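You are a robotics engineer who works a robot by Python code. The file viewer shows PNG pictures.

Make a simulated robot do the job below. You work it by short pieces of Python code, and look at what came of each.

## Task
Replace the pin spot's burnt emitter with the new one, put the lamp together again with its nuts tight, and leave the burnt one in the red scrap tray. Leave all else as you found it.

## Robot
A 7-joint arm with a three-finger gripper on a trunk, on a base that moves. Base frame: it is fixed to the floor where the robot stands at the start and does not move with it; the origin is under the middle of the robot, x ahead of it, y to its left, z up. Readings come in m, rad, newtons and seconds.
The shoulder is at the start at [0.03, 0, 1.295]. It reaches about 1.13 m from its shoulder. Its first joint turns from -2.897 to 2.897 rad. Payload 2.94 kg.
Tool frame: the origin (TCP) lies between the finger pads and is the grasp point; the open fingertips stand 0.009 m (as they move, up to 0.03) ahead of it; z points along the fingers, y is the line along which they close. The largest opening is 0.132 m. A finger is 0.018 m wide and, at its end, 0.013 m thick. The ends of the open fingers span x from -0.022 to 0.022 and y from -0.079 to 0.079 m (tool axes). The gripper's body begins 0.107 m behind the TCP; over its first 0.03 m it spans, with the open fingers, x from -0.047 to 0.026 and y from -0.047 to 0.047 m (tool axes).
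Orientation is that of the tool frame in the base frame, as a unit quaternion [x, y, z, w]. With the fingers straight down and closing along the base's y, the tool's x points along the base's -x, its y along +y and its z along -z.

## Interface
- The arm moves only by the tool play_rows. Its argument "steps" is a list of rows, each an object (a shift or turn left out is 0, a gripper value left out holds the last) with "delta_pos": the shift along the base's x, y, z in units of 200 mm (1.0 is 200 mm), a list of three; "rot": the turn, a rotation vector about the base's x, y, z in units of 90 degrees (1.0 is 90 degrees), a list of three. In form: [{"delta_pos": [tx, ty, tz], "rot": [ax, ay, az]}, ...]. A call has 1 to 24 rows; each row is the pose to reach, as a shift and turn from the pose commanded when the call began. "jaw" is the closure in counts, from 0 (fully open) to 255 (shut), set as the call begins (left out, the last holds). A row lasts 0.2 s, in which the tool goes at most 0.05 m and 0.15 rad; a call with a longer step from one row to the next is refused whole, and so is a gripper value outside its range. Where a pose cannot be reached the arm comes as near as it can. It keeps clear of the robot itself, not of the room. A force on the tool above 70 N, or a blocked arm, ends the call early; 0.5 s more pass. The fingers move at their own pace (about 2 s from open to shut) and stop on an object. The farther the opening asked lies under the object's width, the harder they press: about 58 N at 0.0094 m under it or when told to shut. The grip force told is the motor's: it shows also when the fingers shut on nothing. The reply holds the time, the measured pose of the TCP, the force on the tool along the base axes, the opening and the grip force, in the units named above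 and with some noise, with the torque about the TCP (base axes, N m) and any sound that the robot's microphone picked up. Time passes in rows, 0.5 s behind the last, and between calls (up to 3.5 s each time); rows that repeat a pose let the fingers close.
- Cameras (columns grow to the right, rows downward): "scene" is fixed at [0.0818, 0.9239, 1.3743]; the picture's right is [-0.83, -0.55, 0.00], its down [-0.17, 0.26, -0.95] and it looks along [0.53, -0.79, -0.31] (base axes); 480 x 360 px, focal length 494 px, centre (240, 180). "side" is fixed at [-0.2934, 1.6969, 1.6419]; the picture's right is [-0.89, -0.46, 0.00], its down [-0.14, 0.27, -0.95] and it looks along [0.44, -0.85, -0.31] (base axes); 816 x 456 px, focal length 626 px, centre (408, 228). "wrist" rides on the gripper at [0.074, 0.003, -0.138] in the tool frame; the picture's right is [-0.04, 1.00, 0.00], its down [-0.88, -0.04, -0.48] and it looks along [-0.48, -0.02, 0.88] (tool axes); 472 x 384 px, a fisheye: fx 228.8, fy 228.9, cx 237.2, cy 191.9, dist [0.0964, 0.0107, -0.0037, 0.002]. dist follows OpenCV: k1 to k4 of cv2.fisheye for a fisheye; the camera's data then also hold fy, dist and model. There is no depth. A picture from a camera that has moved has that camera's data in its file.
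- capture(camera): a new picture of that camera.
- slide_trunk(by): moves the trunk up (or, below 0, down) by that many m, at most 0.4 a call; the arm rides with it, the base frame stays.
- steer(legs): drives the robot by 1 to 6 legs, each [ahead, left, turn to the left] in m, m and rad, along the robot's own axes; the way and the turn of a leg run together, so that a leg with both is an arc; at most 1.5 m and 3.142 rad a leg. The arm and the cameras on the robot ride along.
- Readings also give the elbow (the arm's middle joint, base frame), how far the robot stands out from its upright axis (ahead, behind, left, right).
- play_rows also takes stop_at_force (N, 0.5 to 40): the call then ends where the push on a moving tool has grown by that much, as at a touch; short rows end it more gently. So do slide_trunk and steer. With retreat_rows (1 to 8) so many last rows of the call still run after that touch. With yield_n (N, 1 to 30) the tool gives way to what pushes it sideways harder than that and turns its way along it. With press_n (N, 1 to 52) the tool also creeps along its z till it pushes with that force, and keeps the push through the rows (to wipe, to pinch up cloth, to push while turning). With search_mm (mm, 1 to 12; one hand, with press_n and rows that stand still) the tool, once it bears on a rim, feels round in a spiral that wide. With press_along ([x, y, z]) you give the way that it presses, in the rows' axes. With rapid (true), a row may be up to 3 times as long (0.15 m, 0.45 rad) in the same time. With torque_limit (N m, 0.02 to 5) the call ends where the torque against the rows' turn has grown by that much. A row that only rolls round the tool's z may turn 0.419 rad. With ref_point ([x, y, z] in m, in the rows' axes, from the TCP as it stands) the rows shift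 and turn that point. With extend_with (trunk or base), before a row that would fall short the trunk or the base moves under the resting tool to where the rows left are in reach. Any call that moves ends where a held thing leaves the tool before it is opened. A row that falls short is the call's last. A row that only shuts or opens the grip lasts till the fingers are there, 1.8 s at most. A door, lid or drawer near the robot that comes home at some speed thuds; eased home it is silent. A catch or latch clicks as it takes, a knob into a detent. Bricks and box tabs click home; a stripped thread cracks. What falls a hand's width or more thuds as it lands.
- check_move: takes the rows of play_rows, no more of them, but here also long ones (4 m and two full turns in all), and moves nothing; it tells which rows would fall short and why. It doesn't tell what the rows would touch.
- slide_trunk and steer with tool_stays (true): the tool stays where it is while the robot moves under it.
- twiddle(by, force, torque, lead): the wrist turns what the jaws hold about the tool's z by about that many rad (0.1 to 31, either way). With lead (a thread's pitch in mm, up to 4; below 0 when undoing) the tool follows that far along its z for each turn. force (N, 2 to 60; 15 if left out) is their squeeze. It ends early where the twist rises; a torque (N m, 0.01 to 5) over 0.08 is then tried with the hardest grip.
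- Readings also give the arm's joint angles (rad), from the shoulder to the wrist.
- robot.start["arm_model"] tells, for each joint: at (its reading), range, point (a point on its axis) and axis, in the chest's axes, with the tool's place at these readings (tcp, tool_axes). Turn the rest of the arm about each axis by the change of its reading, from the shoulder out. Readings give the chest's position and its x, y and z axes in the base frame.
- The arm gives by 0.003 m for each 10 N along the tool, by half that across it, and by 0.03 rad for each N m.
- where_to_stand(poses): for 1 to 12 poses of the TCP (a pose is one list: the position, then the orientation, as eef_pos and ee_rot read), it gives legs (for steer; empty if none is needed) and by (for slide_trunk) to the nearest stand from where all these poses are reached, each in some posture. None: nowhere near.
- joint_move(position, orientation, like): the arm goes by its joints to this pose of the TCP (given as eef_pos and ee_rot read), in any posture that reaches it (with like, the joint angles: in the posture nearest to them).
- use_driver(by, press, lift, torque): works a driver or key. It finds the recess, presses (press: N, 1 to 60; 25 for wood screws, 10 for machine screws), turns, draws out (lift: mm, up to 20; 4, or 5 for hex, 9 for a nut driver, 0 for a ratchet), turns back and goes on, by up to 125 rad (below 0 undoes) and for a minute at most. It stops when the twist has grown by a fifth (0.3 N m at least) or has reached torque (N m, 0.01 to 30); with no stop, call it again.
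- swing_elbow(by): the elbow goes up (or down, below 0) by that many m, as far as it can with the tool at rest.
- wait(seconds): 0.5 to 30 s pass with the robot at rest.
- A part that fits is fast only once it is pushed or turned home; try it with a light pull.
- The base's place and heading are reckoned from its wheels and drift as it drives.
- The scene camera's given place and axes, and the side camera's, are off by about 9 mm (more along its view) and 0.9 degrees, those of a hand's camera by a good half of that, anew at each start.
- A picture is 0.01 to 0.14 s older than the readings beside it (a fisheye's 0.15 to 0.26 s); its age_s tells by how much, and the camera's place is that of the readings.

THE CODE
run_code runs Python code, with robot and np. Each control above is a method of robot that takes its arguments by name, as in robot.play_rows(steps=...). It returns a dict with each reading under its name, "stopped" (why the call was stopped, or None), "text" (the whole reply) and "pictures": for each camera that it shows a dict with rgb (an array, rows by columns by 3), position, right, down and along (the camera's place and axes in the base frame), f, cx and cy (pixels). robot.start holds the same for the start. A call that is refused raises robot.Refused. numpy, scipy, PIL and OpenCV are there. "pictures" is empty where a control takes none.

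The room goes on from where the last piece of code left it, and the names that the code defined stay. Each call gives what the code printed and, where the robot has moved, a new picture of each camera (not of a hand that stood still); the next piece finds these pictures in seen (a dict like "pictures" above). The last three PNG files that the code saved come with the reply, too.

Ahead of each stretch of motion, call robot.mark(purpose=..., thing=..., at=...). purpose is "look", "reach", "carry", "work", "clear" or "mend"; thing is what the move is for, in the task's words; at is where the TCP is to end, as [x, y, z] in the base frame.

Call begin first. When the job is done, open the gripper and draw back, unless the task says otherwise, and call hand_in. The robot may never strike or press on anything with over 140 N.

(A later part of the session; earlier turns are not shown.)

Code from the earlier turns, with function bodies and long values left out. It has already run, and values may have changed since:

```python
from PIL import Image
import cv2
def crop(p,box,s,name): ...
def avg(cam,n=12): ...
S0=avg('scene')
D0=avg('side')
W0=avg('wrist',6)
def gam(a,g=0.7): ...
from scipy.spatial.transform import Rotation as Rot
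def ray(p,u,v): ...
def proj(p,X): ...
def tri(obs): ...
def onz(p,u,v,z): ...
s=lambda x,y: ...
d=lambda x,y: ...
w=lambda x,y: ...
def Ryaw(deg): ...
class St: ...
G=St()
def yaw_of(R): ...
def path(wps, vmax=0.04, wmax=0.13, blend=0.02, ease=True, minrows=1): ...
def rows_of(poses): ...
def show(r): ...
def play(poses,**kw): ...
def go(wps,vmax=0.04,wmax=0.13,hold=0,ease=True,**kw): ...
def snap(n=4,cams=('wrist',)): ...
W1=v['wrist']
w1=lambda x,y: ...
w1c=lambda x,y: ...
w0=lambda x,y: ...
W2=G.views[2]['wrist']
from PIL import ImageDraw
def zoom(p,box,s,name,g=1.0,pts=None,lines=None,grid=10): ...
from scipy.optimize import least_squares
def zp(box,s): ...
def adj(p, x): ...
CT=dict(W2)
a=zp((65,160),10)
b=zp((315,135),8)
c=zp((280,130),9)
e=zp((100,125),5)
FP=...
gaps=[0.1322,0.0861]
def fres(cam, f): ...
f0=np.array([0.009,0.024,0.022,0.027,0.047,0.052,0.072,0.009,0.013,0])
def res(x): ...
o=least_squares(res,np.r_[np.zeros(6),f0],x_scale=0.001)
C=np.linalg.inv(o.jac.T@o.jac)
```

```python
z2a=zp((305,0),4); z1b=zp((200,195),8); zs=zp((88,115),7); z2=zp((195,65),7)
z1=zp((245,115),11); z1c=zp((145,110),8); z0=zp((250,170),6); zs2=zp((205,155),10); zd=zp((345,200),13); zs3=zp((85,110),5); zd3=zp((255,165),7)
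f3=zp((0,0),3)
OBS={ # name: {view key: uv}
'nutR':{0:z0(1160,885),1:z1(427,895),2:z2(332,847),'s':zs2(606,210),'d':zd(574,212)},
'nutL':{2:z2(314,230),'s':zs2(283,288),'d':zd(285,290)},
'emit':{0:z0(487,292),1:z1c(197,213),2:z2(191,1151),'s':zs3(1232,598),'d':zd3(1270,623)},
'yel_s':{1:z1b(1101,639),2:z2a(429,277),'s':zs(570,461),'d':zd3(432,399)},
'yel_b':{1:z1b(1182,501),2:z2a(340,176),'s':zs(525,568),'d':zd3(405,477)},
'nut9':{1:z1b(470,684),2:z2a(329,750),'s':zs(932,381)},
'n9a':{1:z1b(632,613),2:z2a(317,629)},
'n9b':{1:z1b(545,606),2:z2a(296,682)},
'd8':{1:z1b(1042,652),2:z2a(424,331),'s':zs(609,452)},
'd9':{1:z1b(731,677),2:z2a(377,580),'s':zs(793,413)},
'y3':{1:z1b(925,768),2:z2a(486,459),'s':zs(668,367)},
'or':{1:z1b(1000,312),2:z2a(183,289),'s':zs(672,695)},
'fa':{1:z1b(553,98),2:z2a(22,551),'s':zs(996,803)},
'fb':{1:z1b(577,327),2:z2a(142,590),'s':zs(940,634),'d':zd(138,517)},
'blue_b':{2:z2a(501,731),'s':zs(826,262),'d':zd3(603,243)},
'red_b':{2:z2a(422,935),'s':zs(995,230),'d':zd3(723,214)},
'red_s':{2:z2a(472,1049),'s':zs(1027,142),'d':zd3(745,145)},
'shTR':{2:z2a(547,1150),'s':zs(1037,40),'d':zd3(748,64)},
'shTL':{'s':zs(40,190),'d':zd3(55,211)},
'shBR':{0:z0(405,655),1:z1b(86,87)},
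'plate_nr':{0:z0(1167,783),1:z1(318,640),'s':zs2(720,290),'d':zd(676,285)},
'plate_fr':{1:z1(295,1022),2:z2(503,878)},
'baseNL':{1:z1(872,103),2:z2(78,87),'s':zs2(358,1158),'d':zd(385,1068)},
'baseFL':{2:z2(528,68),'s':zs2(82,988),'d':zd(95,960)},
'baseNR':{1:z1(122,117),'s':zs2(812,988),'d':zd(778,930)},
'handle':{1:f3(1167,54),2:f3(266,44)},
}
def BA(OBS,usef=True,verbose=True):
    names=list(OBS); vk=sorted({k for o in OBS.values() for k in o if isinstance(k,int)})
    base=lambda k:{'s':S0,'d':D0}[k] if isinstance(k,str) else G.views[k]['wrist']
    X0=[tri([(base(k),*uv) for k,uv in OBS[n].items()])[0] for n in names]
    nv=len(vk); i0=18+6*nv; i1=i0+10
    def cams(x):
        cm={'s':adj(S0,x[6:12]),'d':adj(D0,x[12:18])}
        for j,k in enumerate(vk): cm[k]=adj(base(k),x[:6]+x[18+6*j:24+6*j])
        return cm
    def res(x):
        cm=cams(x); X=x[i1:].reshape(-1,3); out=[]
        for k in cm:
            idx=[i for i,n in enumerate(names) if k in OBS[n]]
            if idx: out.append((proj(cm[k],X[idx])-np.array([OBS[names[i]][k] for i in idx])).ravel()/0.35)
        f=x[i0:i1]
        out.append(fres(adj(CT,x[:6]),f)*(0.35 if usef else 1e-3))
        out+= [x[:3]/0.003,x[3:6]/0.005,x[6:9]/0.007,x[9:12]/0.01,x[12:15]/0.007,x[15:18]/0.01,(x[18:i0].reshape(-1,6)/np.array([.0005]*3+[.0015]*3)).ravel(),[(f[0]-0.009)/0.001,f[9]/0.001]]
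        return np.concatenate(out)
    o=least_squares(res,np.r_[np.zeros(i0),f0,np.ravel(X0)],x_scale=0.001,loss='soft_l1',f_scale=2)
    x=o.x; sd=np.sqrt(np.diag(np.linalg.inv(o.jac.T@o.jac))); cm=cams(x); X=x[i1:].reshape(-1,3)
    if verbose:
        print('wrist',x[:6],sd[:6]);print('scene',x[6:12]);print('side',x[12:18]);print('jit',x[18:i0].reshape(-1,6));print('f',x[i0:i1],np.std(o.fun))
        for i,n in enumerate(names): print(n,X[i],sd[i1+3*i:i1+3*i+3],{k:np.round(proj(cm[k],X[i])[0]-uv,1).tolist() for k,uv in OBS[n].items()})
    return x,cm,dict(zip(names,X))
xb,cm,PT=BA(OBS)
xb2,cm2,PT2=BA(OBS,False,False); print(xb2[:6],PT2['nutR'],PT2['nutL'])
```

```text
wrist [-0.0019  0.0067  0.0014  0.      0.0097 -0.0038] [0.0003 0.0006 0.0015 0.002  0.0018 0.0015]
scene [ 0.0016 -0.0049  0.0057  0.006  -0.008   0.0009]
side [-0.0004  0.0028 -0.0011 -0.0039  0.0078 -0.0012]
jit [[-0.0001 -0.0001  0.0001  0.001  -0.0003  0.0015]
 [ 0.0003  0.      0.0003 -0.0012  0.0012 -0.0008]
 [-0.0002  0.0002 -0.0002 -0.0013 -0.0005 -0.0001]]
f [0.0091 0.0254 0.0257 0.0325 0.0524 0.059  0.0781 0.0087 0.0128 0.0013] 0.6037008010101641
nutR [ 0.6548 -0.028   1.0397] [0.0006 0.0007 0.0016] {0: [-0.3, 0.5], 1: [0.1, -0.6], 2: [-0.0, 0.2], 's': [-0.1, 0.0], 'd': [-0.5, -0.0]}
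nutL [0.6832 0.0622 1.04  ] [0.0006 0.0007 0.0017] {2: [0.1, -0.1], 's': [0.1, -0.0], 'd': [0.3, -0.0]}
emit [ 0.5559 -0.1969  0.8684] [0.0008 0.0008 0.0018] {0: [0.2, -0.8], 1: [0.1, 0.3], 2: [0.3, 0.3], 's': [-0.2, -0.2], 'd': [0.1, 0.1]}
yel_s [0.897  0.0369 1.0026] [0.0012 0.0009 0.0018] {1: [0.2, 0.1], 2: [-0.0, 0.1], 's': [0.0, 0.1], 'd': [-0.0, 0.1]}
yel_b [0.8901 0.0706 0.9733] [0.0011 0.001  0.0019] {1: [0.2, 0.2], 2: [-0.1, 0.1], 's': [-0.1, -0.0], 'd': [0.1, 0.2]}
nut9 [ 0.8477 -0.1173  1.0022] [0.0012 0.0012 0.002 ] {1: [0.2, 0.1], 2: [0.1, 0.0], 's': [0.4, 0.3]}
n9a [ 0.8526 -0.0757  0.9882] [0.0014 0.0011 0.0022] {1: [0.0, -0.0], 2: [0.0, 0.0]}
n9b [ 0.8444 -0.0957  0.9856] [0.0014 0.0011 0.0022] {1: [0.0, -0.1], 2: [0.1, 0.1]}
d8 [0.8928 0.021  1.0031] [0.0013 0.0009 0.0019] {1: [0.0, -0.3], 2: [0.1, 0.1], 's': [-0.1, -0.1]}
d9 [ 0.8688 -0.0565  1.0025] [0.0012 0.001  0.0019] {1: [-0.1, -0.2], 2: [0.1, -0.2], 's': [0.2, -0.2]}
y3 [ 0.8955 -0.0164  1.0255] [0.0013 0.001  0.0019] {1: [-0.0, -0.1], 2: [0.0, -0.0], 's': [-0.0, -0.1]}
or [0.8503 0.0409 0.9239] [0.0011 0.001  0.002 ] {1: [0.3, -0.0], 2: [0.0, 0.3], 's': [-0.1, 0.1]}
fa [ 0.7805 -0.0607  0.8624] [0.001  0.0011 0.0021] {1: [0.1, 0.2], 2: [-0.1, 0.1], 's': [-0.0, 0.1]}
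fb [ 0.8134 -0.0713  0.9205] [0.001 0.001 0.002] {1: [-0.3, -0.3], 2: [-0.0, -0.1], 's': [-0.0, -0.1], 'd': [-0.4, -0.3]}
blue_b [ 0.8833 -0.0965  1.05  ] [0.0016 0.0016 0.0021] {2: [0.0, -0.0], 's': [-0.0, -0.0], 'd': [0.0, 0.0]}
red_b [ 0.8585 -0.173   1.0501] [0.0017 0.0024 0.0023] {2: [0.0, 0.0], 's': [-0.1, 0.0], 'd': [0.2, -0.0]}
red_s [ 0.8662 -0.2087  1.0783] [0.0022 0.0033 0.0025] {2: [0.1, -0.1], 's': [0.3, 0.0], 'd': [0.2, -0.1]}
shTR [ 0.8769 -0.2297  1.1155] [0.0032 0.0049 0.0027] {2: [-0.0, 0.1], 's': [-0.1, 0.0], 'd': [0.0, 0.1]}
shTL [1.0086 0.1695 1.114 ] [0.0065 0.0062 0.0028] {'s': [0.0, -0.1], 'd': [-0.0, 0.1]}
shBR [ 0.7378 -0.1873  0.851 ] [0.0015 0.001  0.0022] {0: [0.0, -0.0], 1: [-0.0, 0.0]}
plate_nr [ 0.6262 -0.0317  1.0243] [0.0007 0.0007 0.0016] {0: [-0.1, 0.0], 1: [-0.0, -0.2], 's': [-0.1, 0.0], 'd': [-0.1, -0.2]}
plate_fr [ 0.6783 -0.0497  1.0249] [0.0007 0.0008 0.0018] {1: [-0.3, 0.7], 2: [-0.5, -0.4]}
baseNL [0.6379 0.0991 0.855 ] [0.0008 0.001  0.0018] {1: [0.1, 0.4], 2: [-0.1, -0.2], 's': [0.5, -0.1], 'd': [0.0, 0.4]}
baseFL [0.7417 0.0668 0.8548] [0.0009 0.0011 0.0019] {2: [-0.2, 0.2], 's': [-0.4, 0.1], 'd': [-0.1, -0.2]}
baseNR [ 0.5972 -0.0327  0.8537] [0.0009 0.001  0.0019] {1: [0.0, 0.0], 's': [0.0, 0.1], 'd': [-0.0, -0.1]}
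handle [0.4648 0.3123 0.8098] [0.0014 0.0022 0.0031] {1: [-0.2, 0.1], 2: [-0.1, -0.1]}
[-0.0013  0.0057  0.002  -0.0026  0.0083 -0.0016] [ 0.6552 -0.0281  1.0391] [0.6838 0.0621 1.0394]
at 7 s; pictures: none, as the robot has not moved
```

```python
C=(PT['nutR']+PT['nutL'])[:2]/2; U=(PT['nutL']-PT['nutR'])[:2]; HS=np.linalg.norm(U)/2; U/=np.linalg.norm(U); N=np.array([U[1],-U[0]])
print(C,U,N,HS,np.degrees(np.arctan2(U[0],U[1])))
def L(u,n,z): return np.r_[C+u*U+n*N,z]
def toL(X): return np.array([(X[:2]-C)@U,(X[:2]-C)@N,X[2]])
for k in ('emit','plate_nr','plate_fr','baseNL','baseFL','baseNR','shBR','shTR'): print(k,toL(PT[k]))
def circ(c,r,n=60): t=np.linspace(0,2*np.pi,n); return np.array(c)+r*np.c_[np.cos(t),np.sin(t),0*t]
from scipy.ndimage import map_coordinates
def samp(p,X):
    uv=proj(p,X); return np.stack([map_coordinates(p['rgb'][...,c].astype(float),[uv[:,1],uv[:,0]],order=1) for c in range(3)],1)
# unwrap the stack's front in each view
def unwrap(p,c,r,z0,z1,half=70):
    a0=np.arctan2(*(p['position'][:2]-c)[::-1]); zs_=np.arange(z1,z0,-0.00025); an=a0+np.radians(np.linspace(-half,half,240))
    A,Z=np.meshgrid(an,zs_); X=np.c_[c[0]+r*np.cos(A.ravel()),c[1]+r*np.sin(A.ravel()),Z.ravel()]
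    return samp(p,X).reshape(len(zs_),-1,3)
ims=[unwrap(cm[k],C,0.026,0.87,1.08) for k in ('s','d',0,1)]
im=Image.fromarray(gam(np.hstack(ims).astype(np.uint8),0.75)); dr=ImageDraw.Draw(im)
for z in np.arange(0.88,1.08,0.01):
    y=(1.08-z)/0.00025; dr.text((2,y-5),'%.2f'%z,fill=(0,255,255))
    for x in range(30,960,120): dr.line([(x,y),(x+10,y)],fill=(0,255,255))
im.save('a.png')
Ls=[circ(L(0,0,1.066),0.026),circ(L(0,0,1.025),0.028),circ(L(HS,0,1.039),0.012),circ(L(-HS,0,1.039),0.012)]
zoom(cm[2],(195,65,285,205),8,'b.png',0.8,lines=[proj(cm[2],l) for l in Ls])
zoom(cm['s'],(205,150,305,280),9,'c.png',0.7,lines=[proj(cm['s'],l) for l in Ls+[circ(L(0,0,0.893),0.026)]])
```

```text
[0.669  0.0171] [0.3    0.9539] [ 0.9539 -0.3   ] 0.04729550159796073 17.45786280741657
emit [-0.2381 -0.0438  0.8684]
plate_nr [-0.0594 -0.0263  1.0243]
plate_fr [-0.0609  0.0288  1.0249]
baseNL [ 0.0689 -0.0543  0.855 ]
baseFL [0.0693 0.0544 0.8548]
baseNR [-0.069  -0.0536  0.8537]
shBR [-0.1743  0.1269  0.851 ]
shTR [-0.173   0.2723  1.1155]
at 7 s; pictures: a.png, b.png, c.png
```

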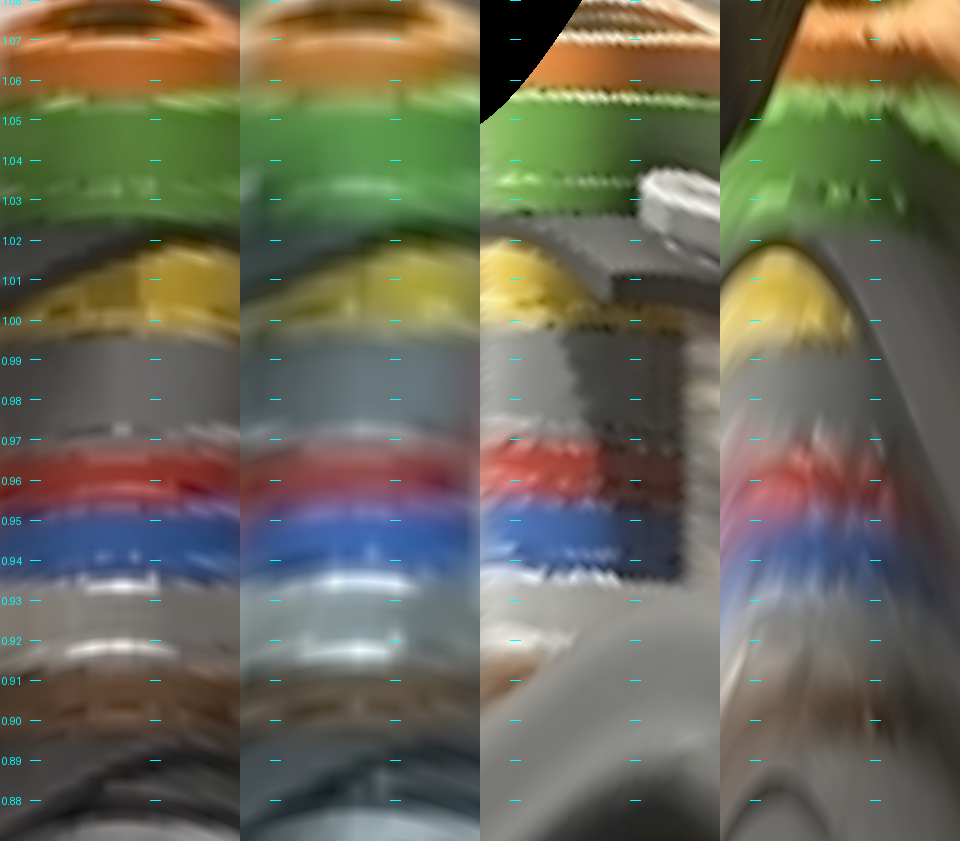

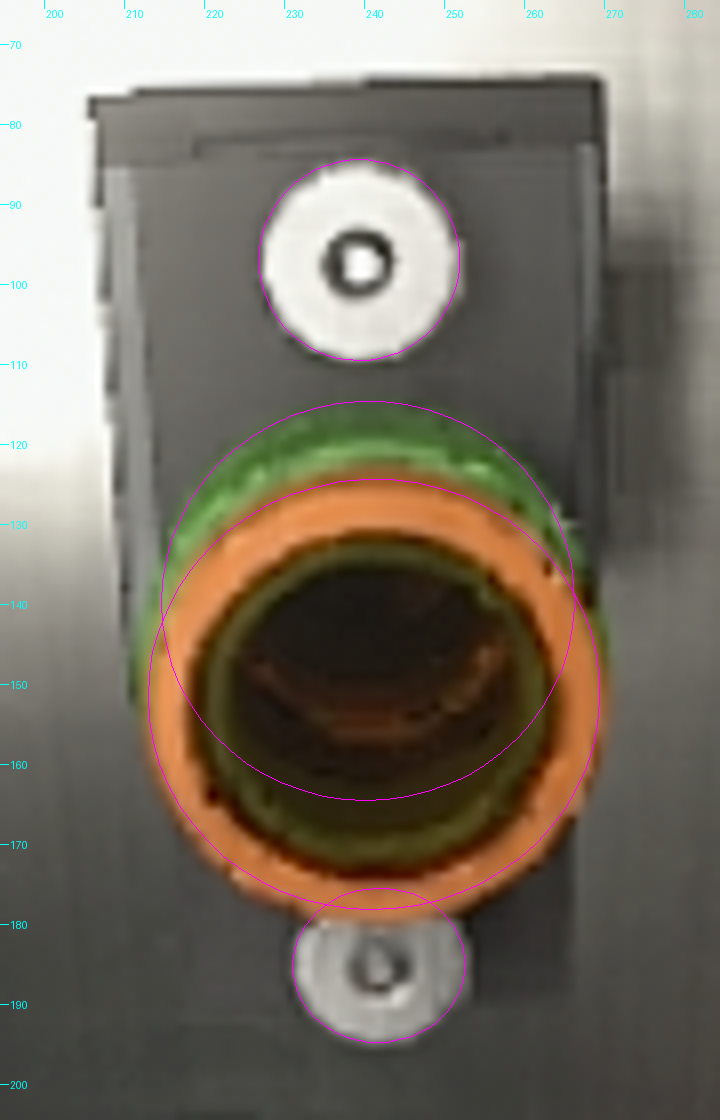

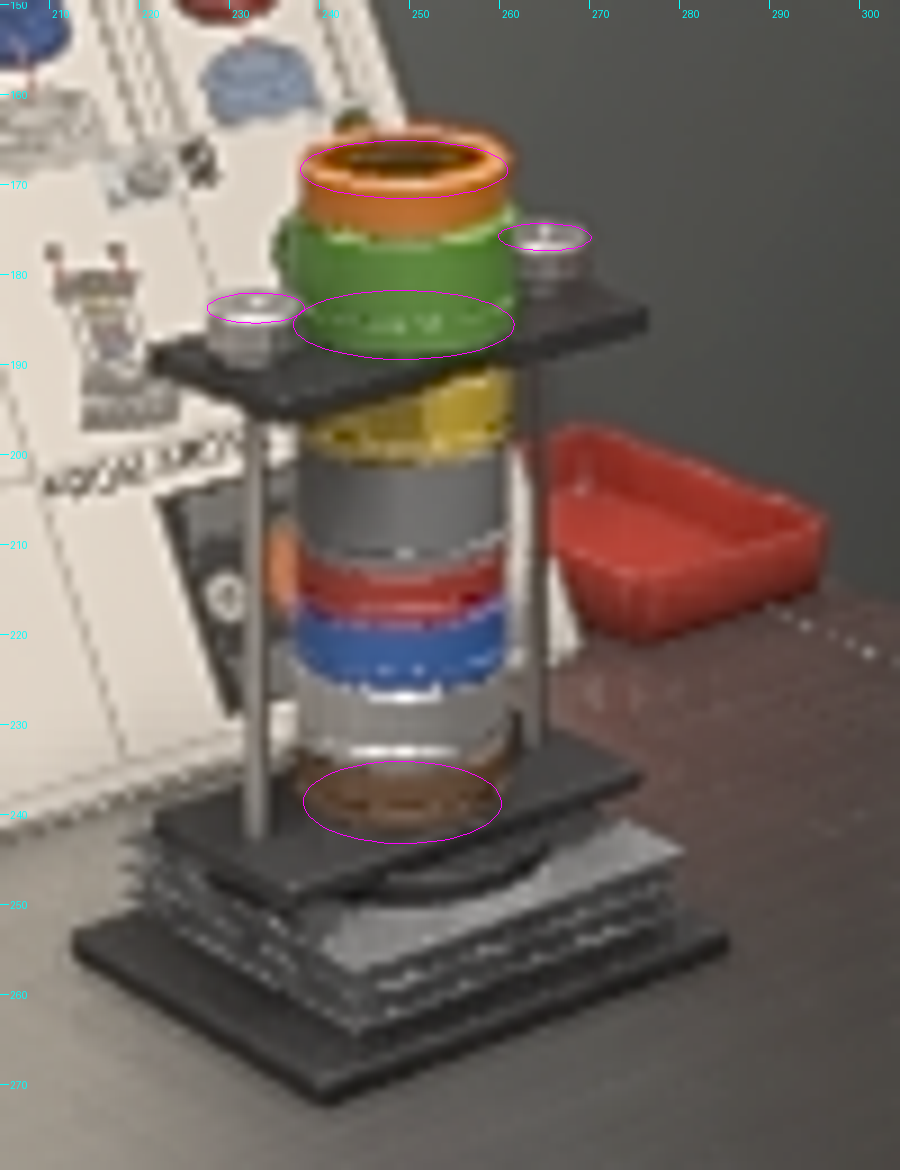

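```python
XW=xb[:6].copy(); CTa=adj(CT,XW); SC=cm['s']; SD=cm['d']
def M_of(p): return np.stack([p['right'],p['down'],p['along']],1)
def tool_from_cam(p):
    R=M_of(p)@M_of(CTa).T; return p['position']-R@CTa['position'],Rot.from_matrix(R)
def WC(v): return adj(v['wrist'],XW)
for i in range(3):
    p,R=tool_from_cam(WC(G.views[i])); print(p,p-G.views[i]['cmd'][0],p-np.array(G.views[i]['r']['eef_pos']),yaw_of(R),R.apply([0,0,1]))
p,R=tool_from_cam(cm[2]); print(p,yaw_of(R),R.apply([0,0,1]))
G.p=np.array([0.6660,0.0182,1.1268])
YAW=-107.45; RG=Ryaw(YAW)
def jaw_for(gap): return int(round(np.clip((0.1322-gap)/0.1322*255+1,0,255)))
def snap2(n=3,cams=('wrist','scene','side')):
    v=snap(n,cams); 
    v['W']=WC(v)
    if 'scene' in v: v['S']=dict(SC,rgb=v['scene']['rgb'])
    if 'side' in v: v['D']=dict(SD,rgb=v['side']['rgb'])
    p,R=tool_from_cam(v['W']); print('tool by cam',toL(p),'cmd',toL(G.p),'read',toL(np.array(G.last['eef_pos'])),'yaw %.2f'%yaw_of(R),R.apply([0,0,1]))
    return v
tgt=L(0,0,1.062)
robot.mark(purpose='reach',thing='green ring with the orange cap',at=tgt.tolist())
r=go([(tgt,RG)],vmax=0.025,jaw=jaw_for(0.074))
v=snap2()
Ls=[circ(L(0,0,1.070),0.026),circ(L(0,0,1.056),0.029),circ(L(HS,0,1.039),0.012)]
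zoom(v['W'],(130,70,350,290),5,'a.png',0.8,lines=[proj(v['W'],l) for l in Ls]); zoom(v['S'],(205,110,305,230),8,'b.png',0.7)
```

```text
[ 0.3958 -0.3561  1.0442] [ 0.0025  0.0005 -0.0003] [ 0.0025  0.0005 -0.0003] -0.0044369902226245915 [ 0.0003 -0.0005 -1.    ]
[ 0.5598 -0.0599  1.1604] [-0.0002  0.0001  0.0004] [ 0.0003 -0.0003 -0.0006] -17.679389585872606 [-0.0013 -0.0017 -1.    ]
[0.6656 0.0185 1.1267] [0.0006 0.0015 0.0017] [ 0.     -0.0002 -0.0003] -107.21220522668649 [-0.0021  0.004  -1.    ]
[0.6653 0.0183 1.1271] -107.22009112416073 [-0.003  0.003 -1.   ]
t 8.1 p [0.6681, 0.0164, 1.0627] cmd [0.669  0.0171 1.062 ] yaw -107.15 z [-0.0036  0.0048 -1.    ] F [-0.2, 0.3, 0.9] T [0.01, 0.03, -0.03] gap 0.0736 gf 0.1 | stop: None
   joints allow a turn about the tool's z of [1.047, -4.887]
view 3
tool by cam [ 0.002  -0.0004  1.0631] cmd [0.    0.    1.062] read [-0.0009 -0.0007  1.0627] yaw -107.09 [-0.0033  0.0024 -1.    ]
at 8 s; pictures: scene, wrist, side, a.png, b.png
```

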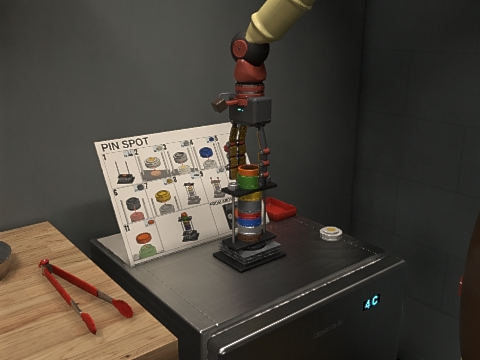

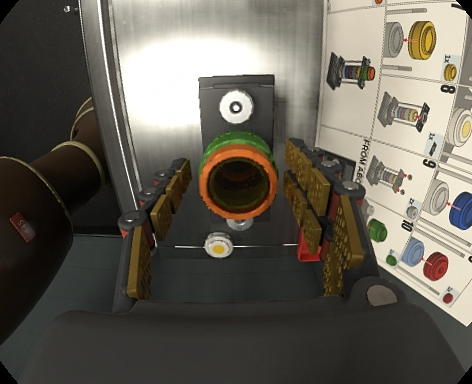

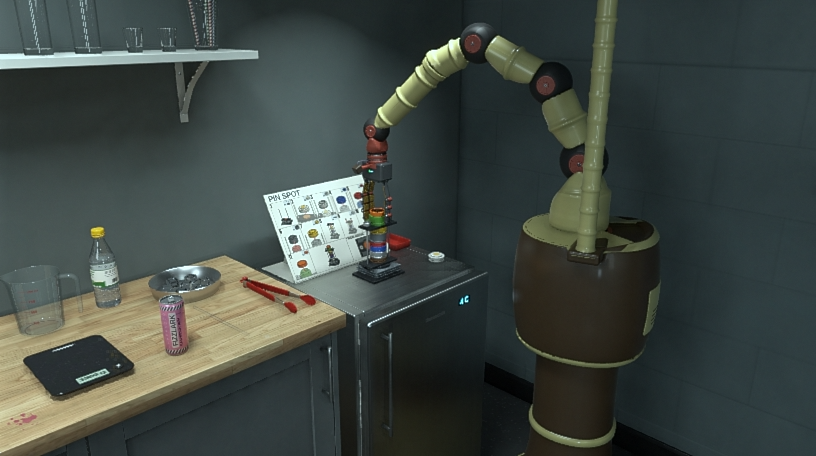

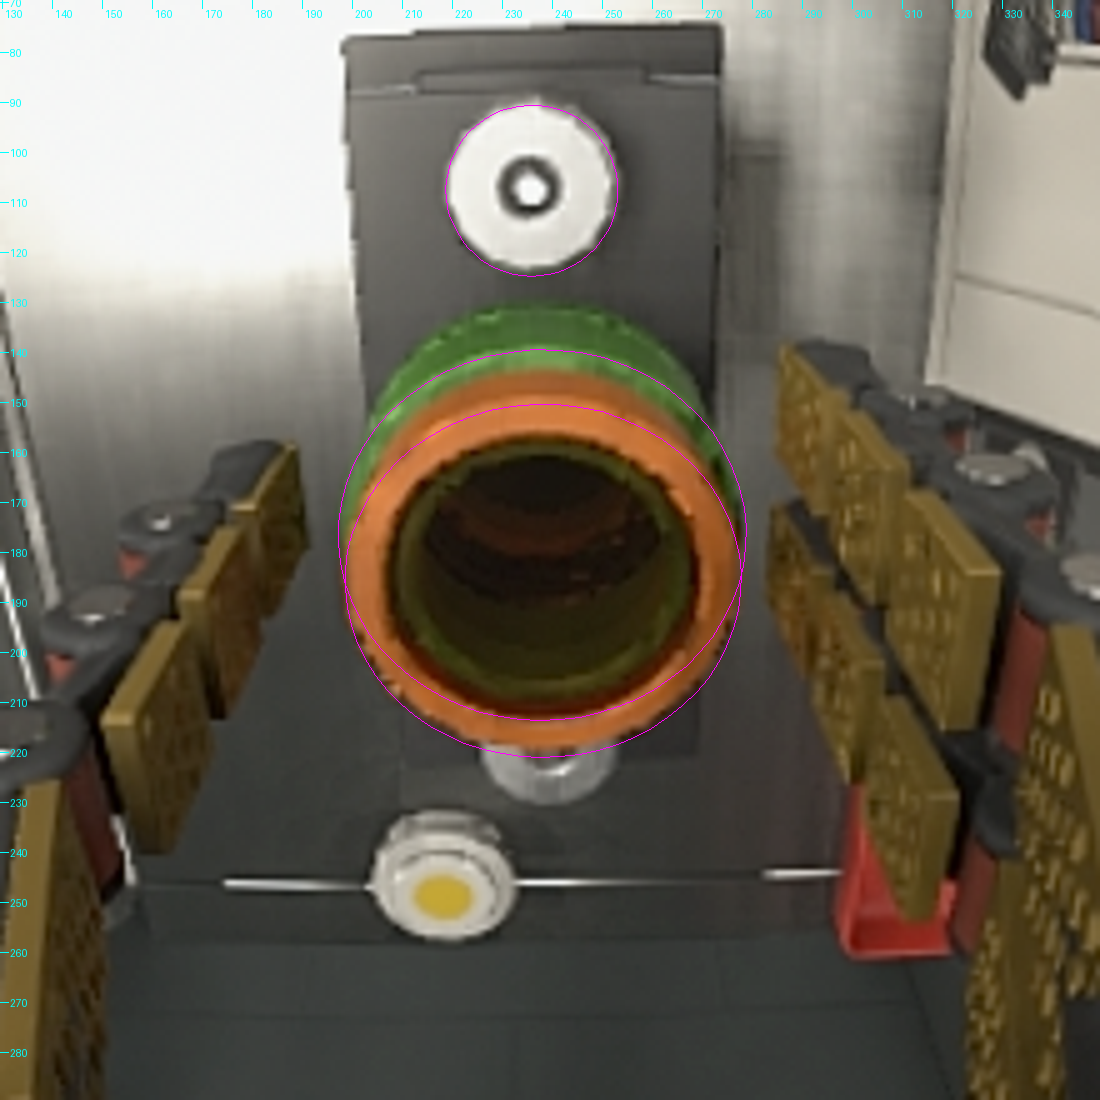

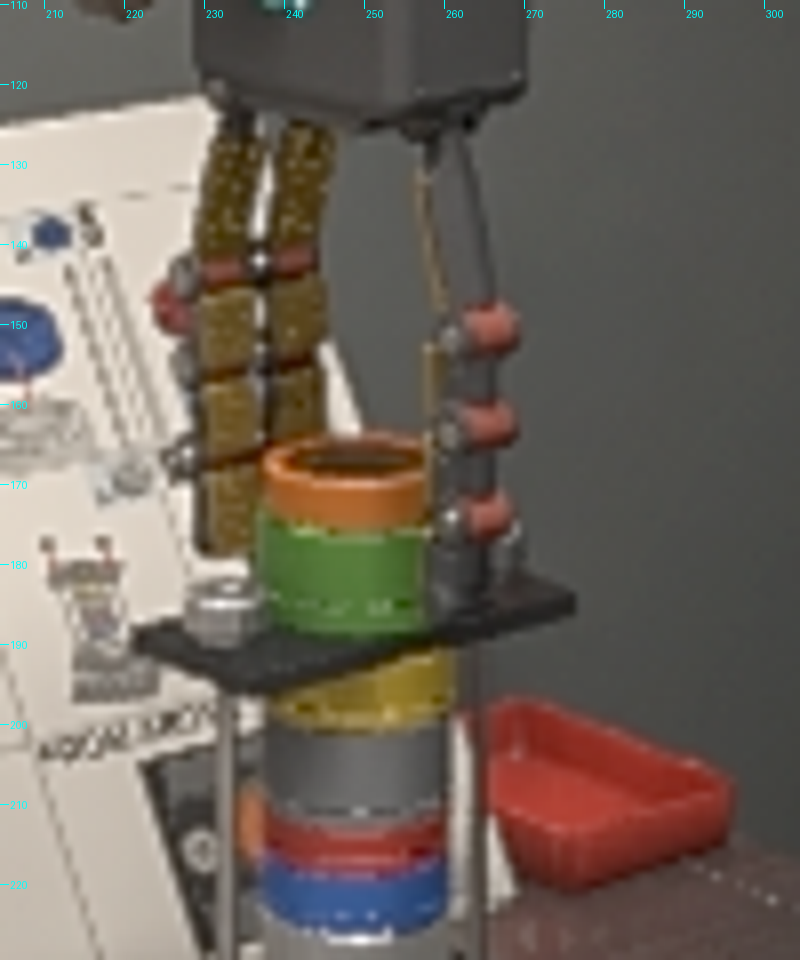

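```python
robot.mark(purpose='reach',thing='green ring with the orange cap',at=G.p.tolist())
r=play([(G.p,G.R)],jaw=jaw_for(0.052))
v=snap2()
zoom(v['W'],(130,70,350,290),5,'a.png',0.8,lines=[proj(v['W'],l) for l in Ls]); zoom(v['S'],(205,110,305,230),8,'b.png',0.7)
```

```text
t 9.4 p [0.6682, 0.0171, 1.064] cmd [0.669  0.0171 1.062 ] yaw -107.66 z [-0.0016 -0.0012 -1.    ] F [1.5, 0.1, 0.2] T [0.03, -0.03, 0.01] gap 0.0556 gf 22.3 | stop: None
   mean force [0.96, -0.44, 0.32]
   joints allow a turn about the tool's z of [1.047, -4.887]
view 4
tool by cam [0.0007 0.0008 1.0632] cmd [0.    0.    1.062] read [-0.0002 -0.0008  1.064 ] yaw -107.62 [-0.003   0.0006 -1.    ]
at 9 s; pictures: scene, wrist, side, a.png, b.png
```

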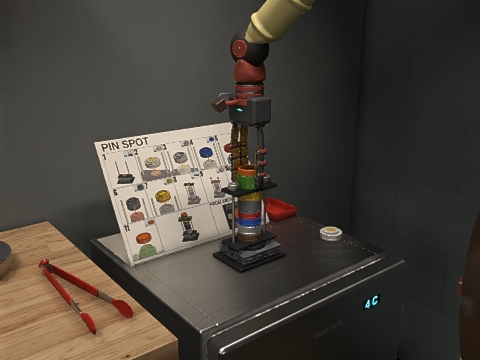

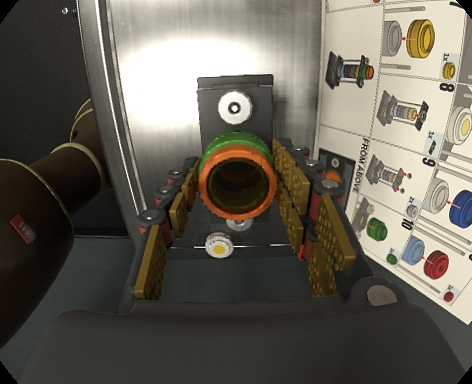

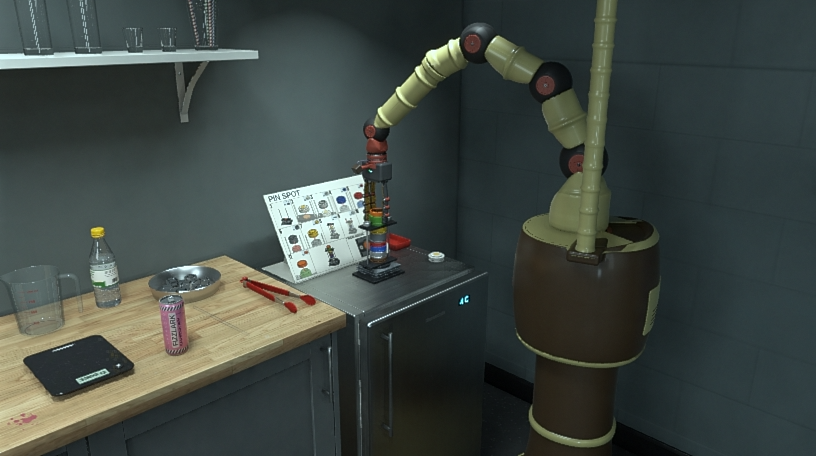

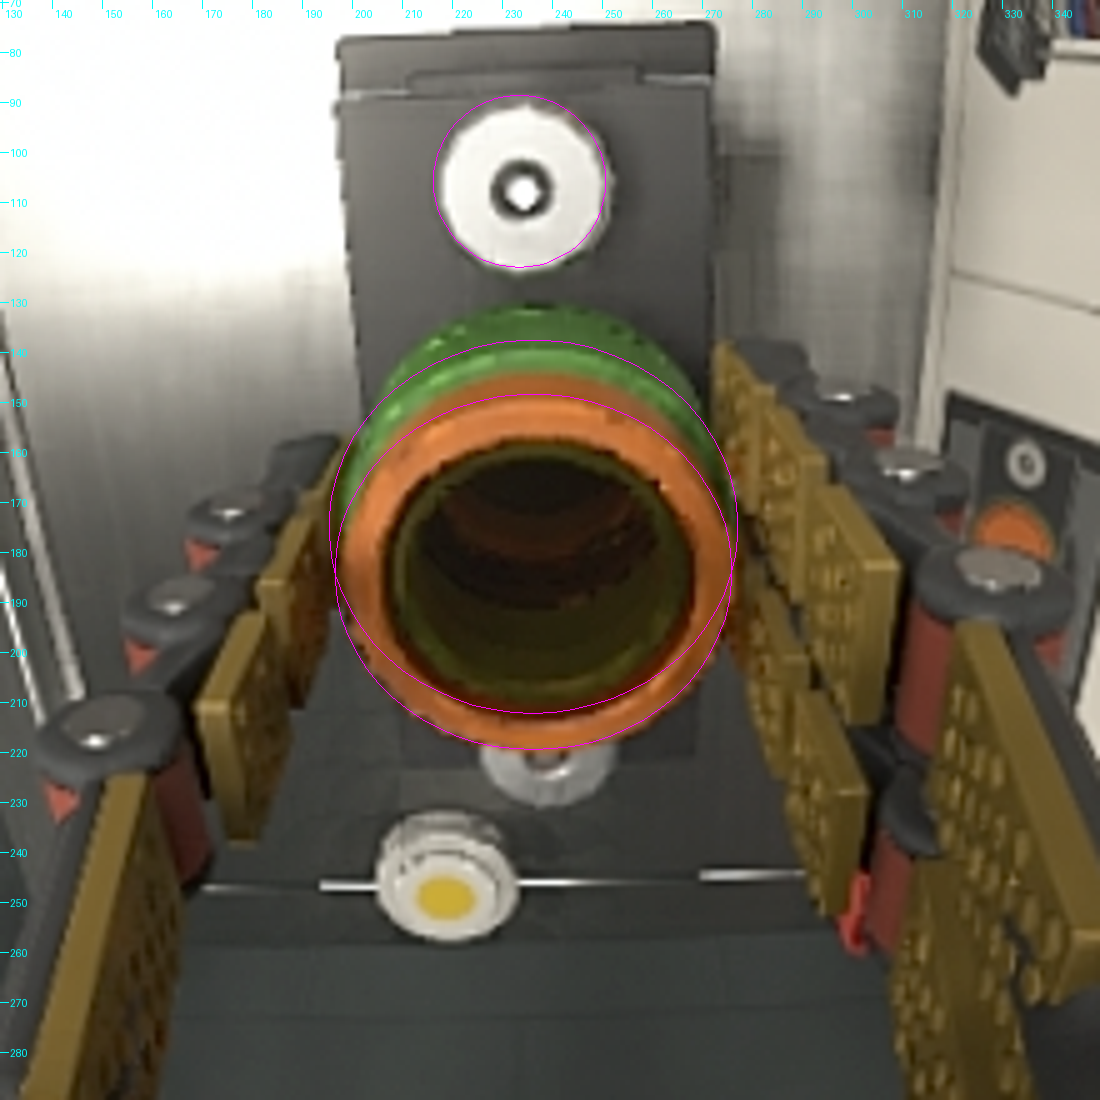

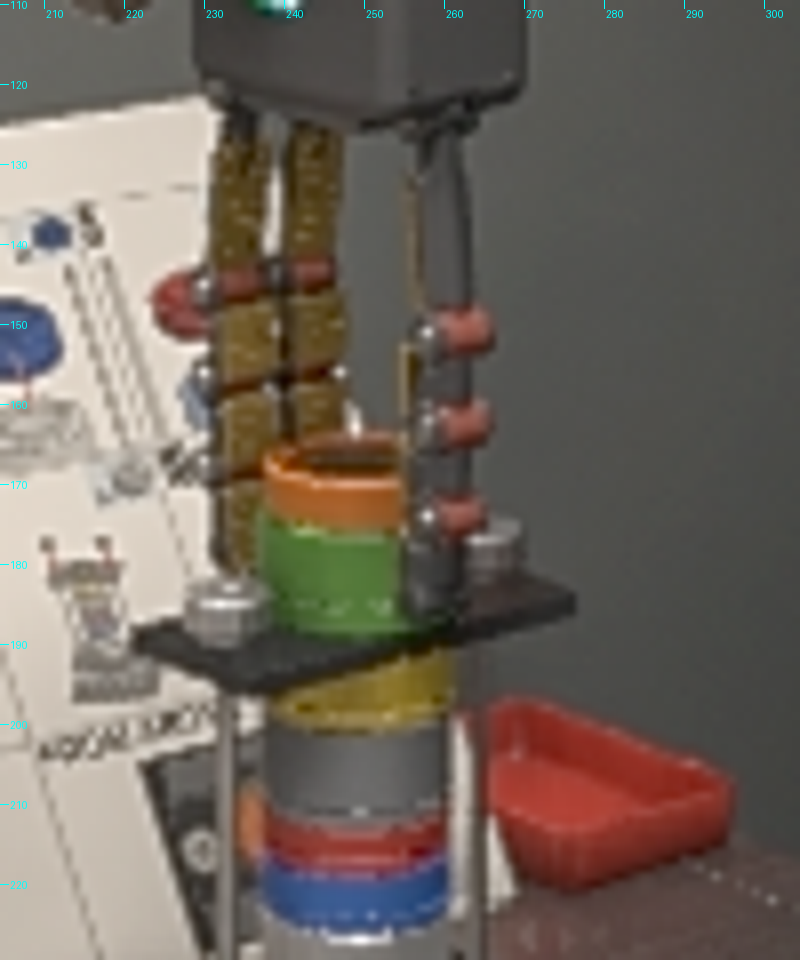

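```python
def ortho(p,z,u0,u1,n0,n1,res=0.0005,name=None,g=1.0,step=0.05,marks=()):
    us=np.arange(u1,u0,-res); ns=np.arange(n1,n0,-res); UU,NN=np.meshgrid(us,ns)
    X=np.c_[C+UU.ravel()[:,None]*U+NN.ravel()[:,None]*N,np.full(UU.size,z)]
    uv=proj(p,X).astype(np.float32).reshape(*UU.shape,2)
    a=cv2.remap(p['rgb'],uv[...,0],uv[...,1],cv2.INTER_CUBIC)
    im=Image.fromarray(gam(a,g)); dr=ImageDraw.Draw(im)
    for u in np.arange(np.ceil(u0/step),u1/step)*step:
        dr.text(((u1-u)/res+2,2),'%.3f'%u,fill=(0,255,255))
        for n in np.arange(np.ceil(n0/step),n1/step)*step:
            x,y=(u1-u)/res,(n1-n)/res; dr.line([(x-3,y),(x+3,y)],fill=(0,200,255)); dr.line([(x,y-3),(x,y+3)],fill=(0,200,255)); dr.text((2,y),'%.3f'%n,fill=(0,255,255))
    for (u,n,r) in marks:
        x,y=(u1-u)/res,(n1-n)/res; dr.ellipse([x-r/res,y-r/res,x+r/res,y+r/res],outline=(255,0,255))
    if name: im.save(name)
    return im
ortho(cm[1],0.849,-0.35,0.35,-0.3,0.3,name='a.png'); ortho(cm['s'],0.849,-0.35,0.35,-0.3,0.3,name='b.png',g=0.7)
```

```text
at 9 s; pictures: a.png, b.png
```

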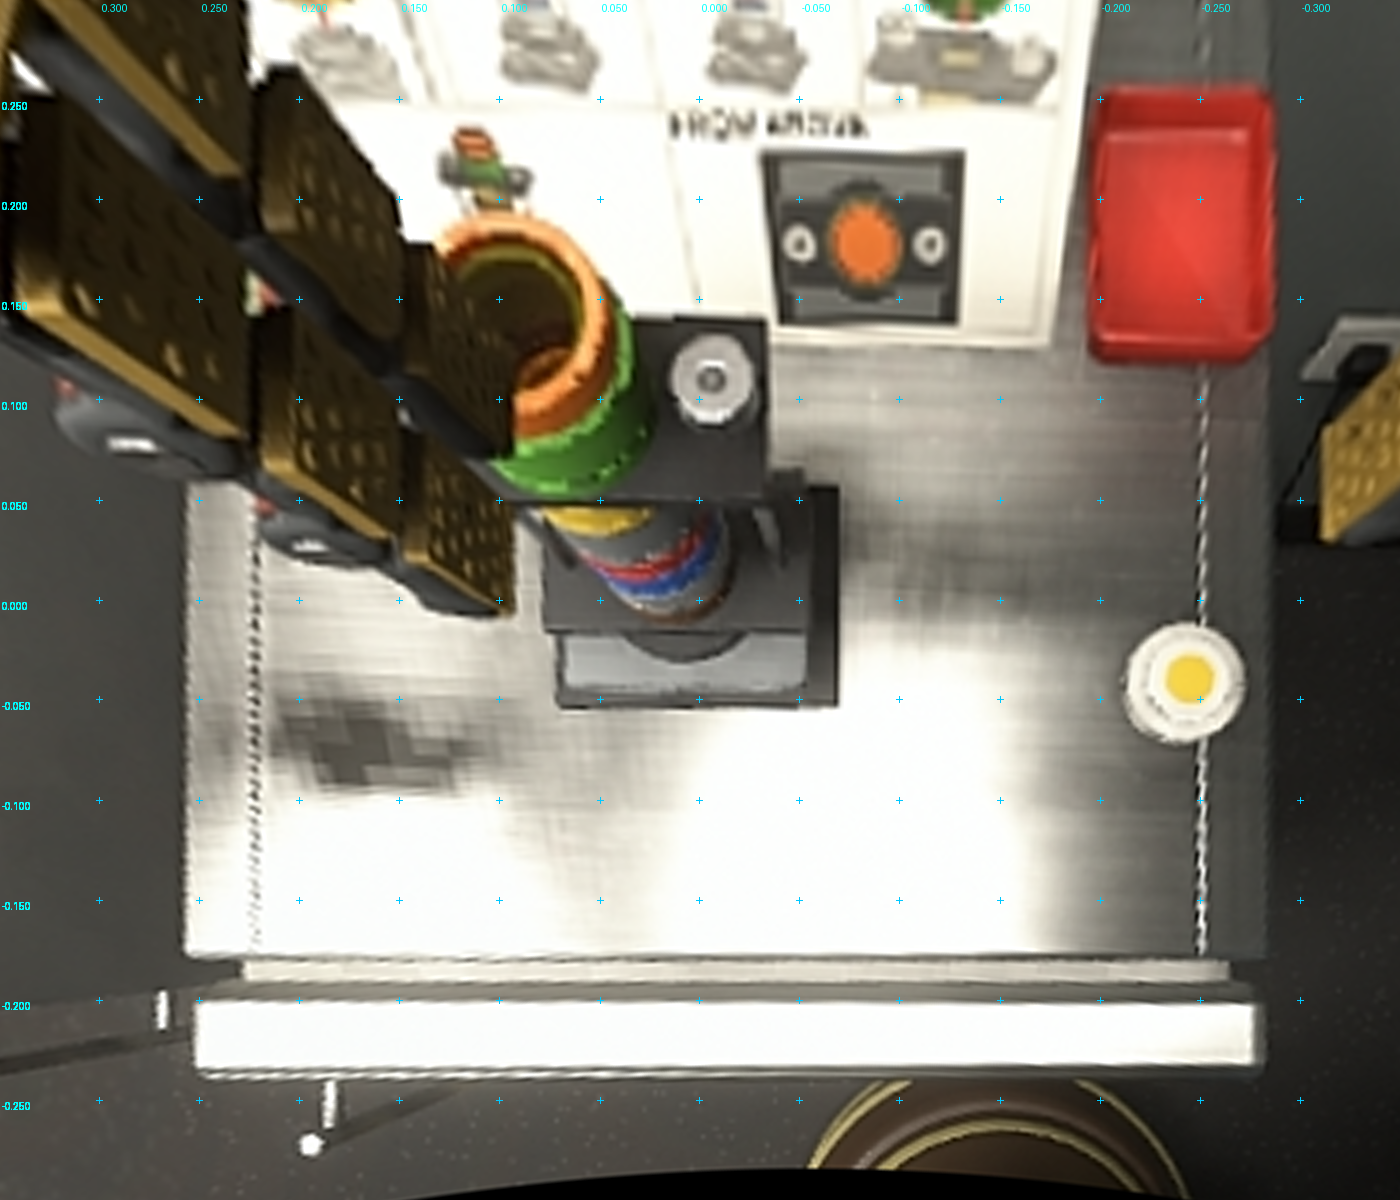

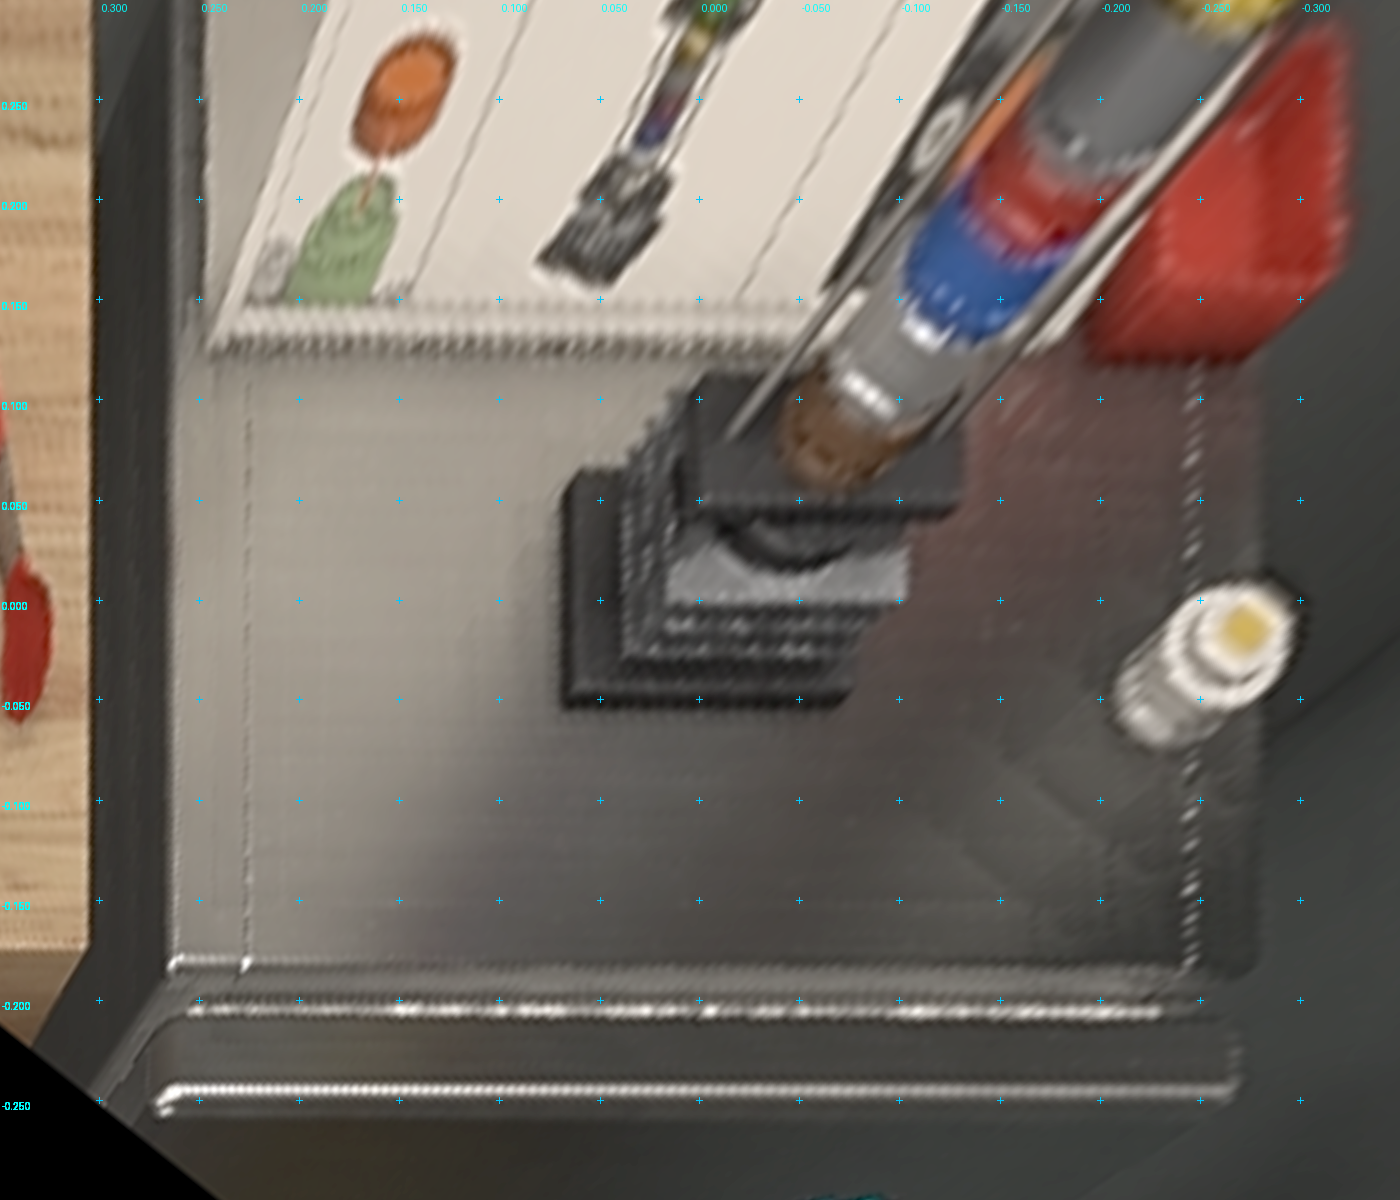

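```python
G.pick={'green':G.p.copy()}
SP={'green':(0.165,-0.115),'nutR':(-0.12,-0.115),'nutL':(-0.06,-0.115),'plate':(0.165,0.0),'stack':(0.04,-0.122)}
robot.mark(purpose='carry',thing='green ring with the orange cap',at=L(*SP['green'],0.885).tolist())
p0=G.p.copy()
ps=[(p0+[0,0,dz],RG) for dz in (0.003,0.009,0.02,0.035)]+[(L(0.004,-0.006,1.107),RG)]
r=play(ps)
v=snap2()
zoom(v['W'],(130,50,350,270),5,'a.png',0.8); zoom(v['S'],(205,110,305,230),8,'b.png',0.6)
```

```text
t 11.6 p [0.6642, 0.0228, 1.1087] cmd [0.6645 0.0227 1.107 ] yaw -107.66 z [-0.0028  0.0004 -1.    ] F [-0.5, -0.8, -0.1] T [-0.02, 0.0, 0.0] gap 0.0556 gf 21.6 | stop: None
   joints allow a turn about the tool's z of [1.047, -4.887]
   heard pop
view 5
tool by cam [ 0.0041 -0.0073  1.1077] cmd [ 0.004 -0.006  1.107] read [ 0.004  -0.0063  1.1087] yaw -107.54 [-0.0043 -0.0005 -1.    ]
at 12 s; pictures: scene, wrist, side, a.png, b.png
```

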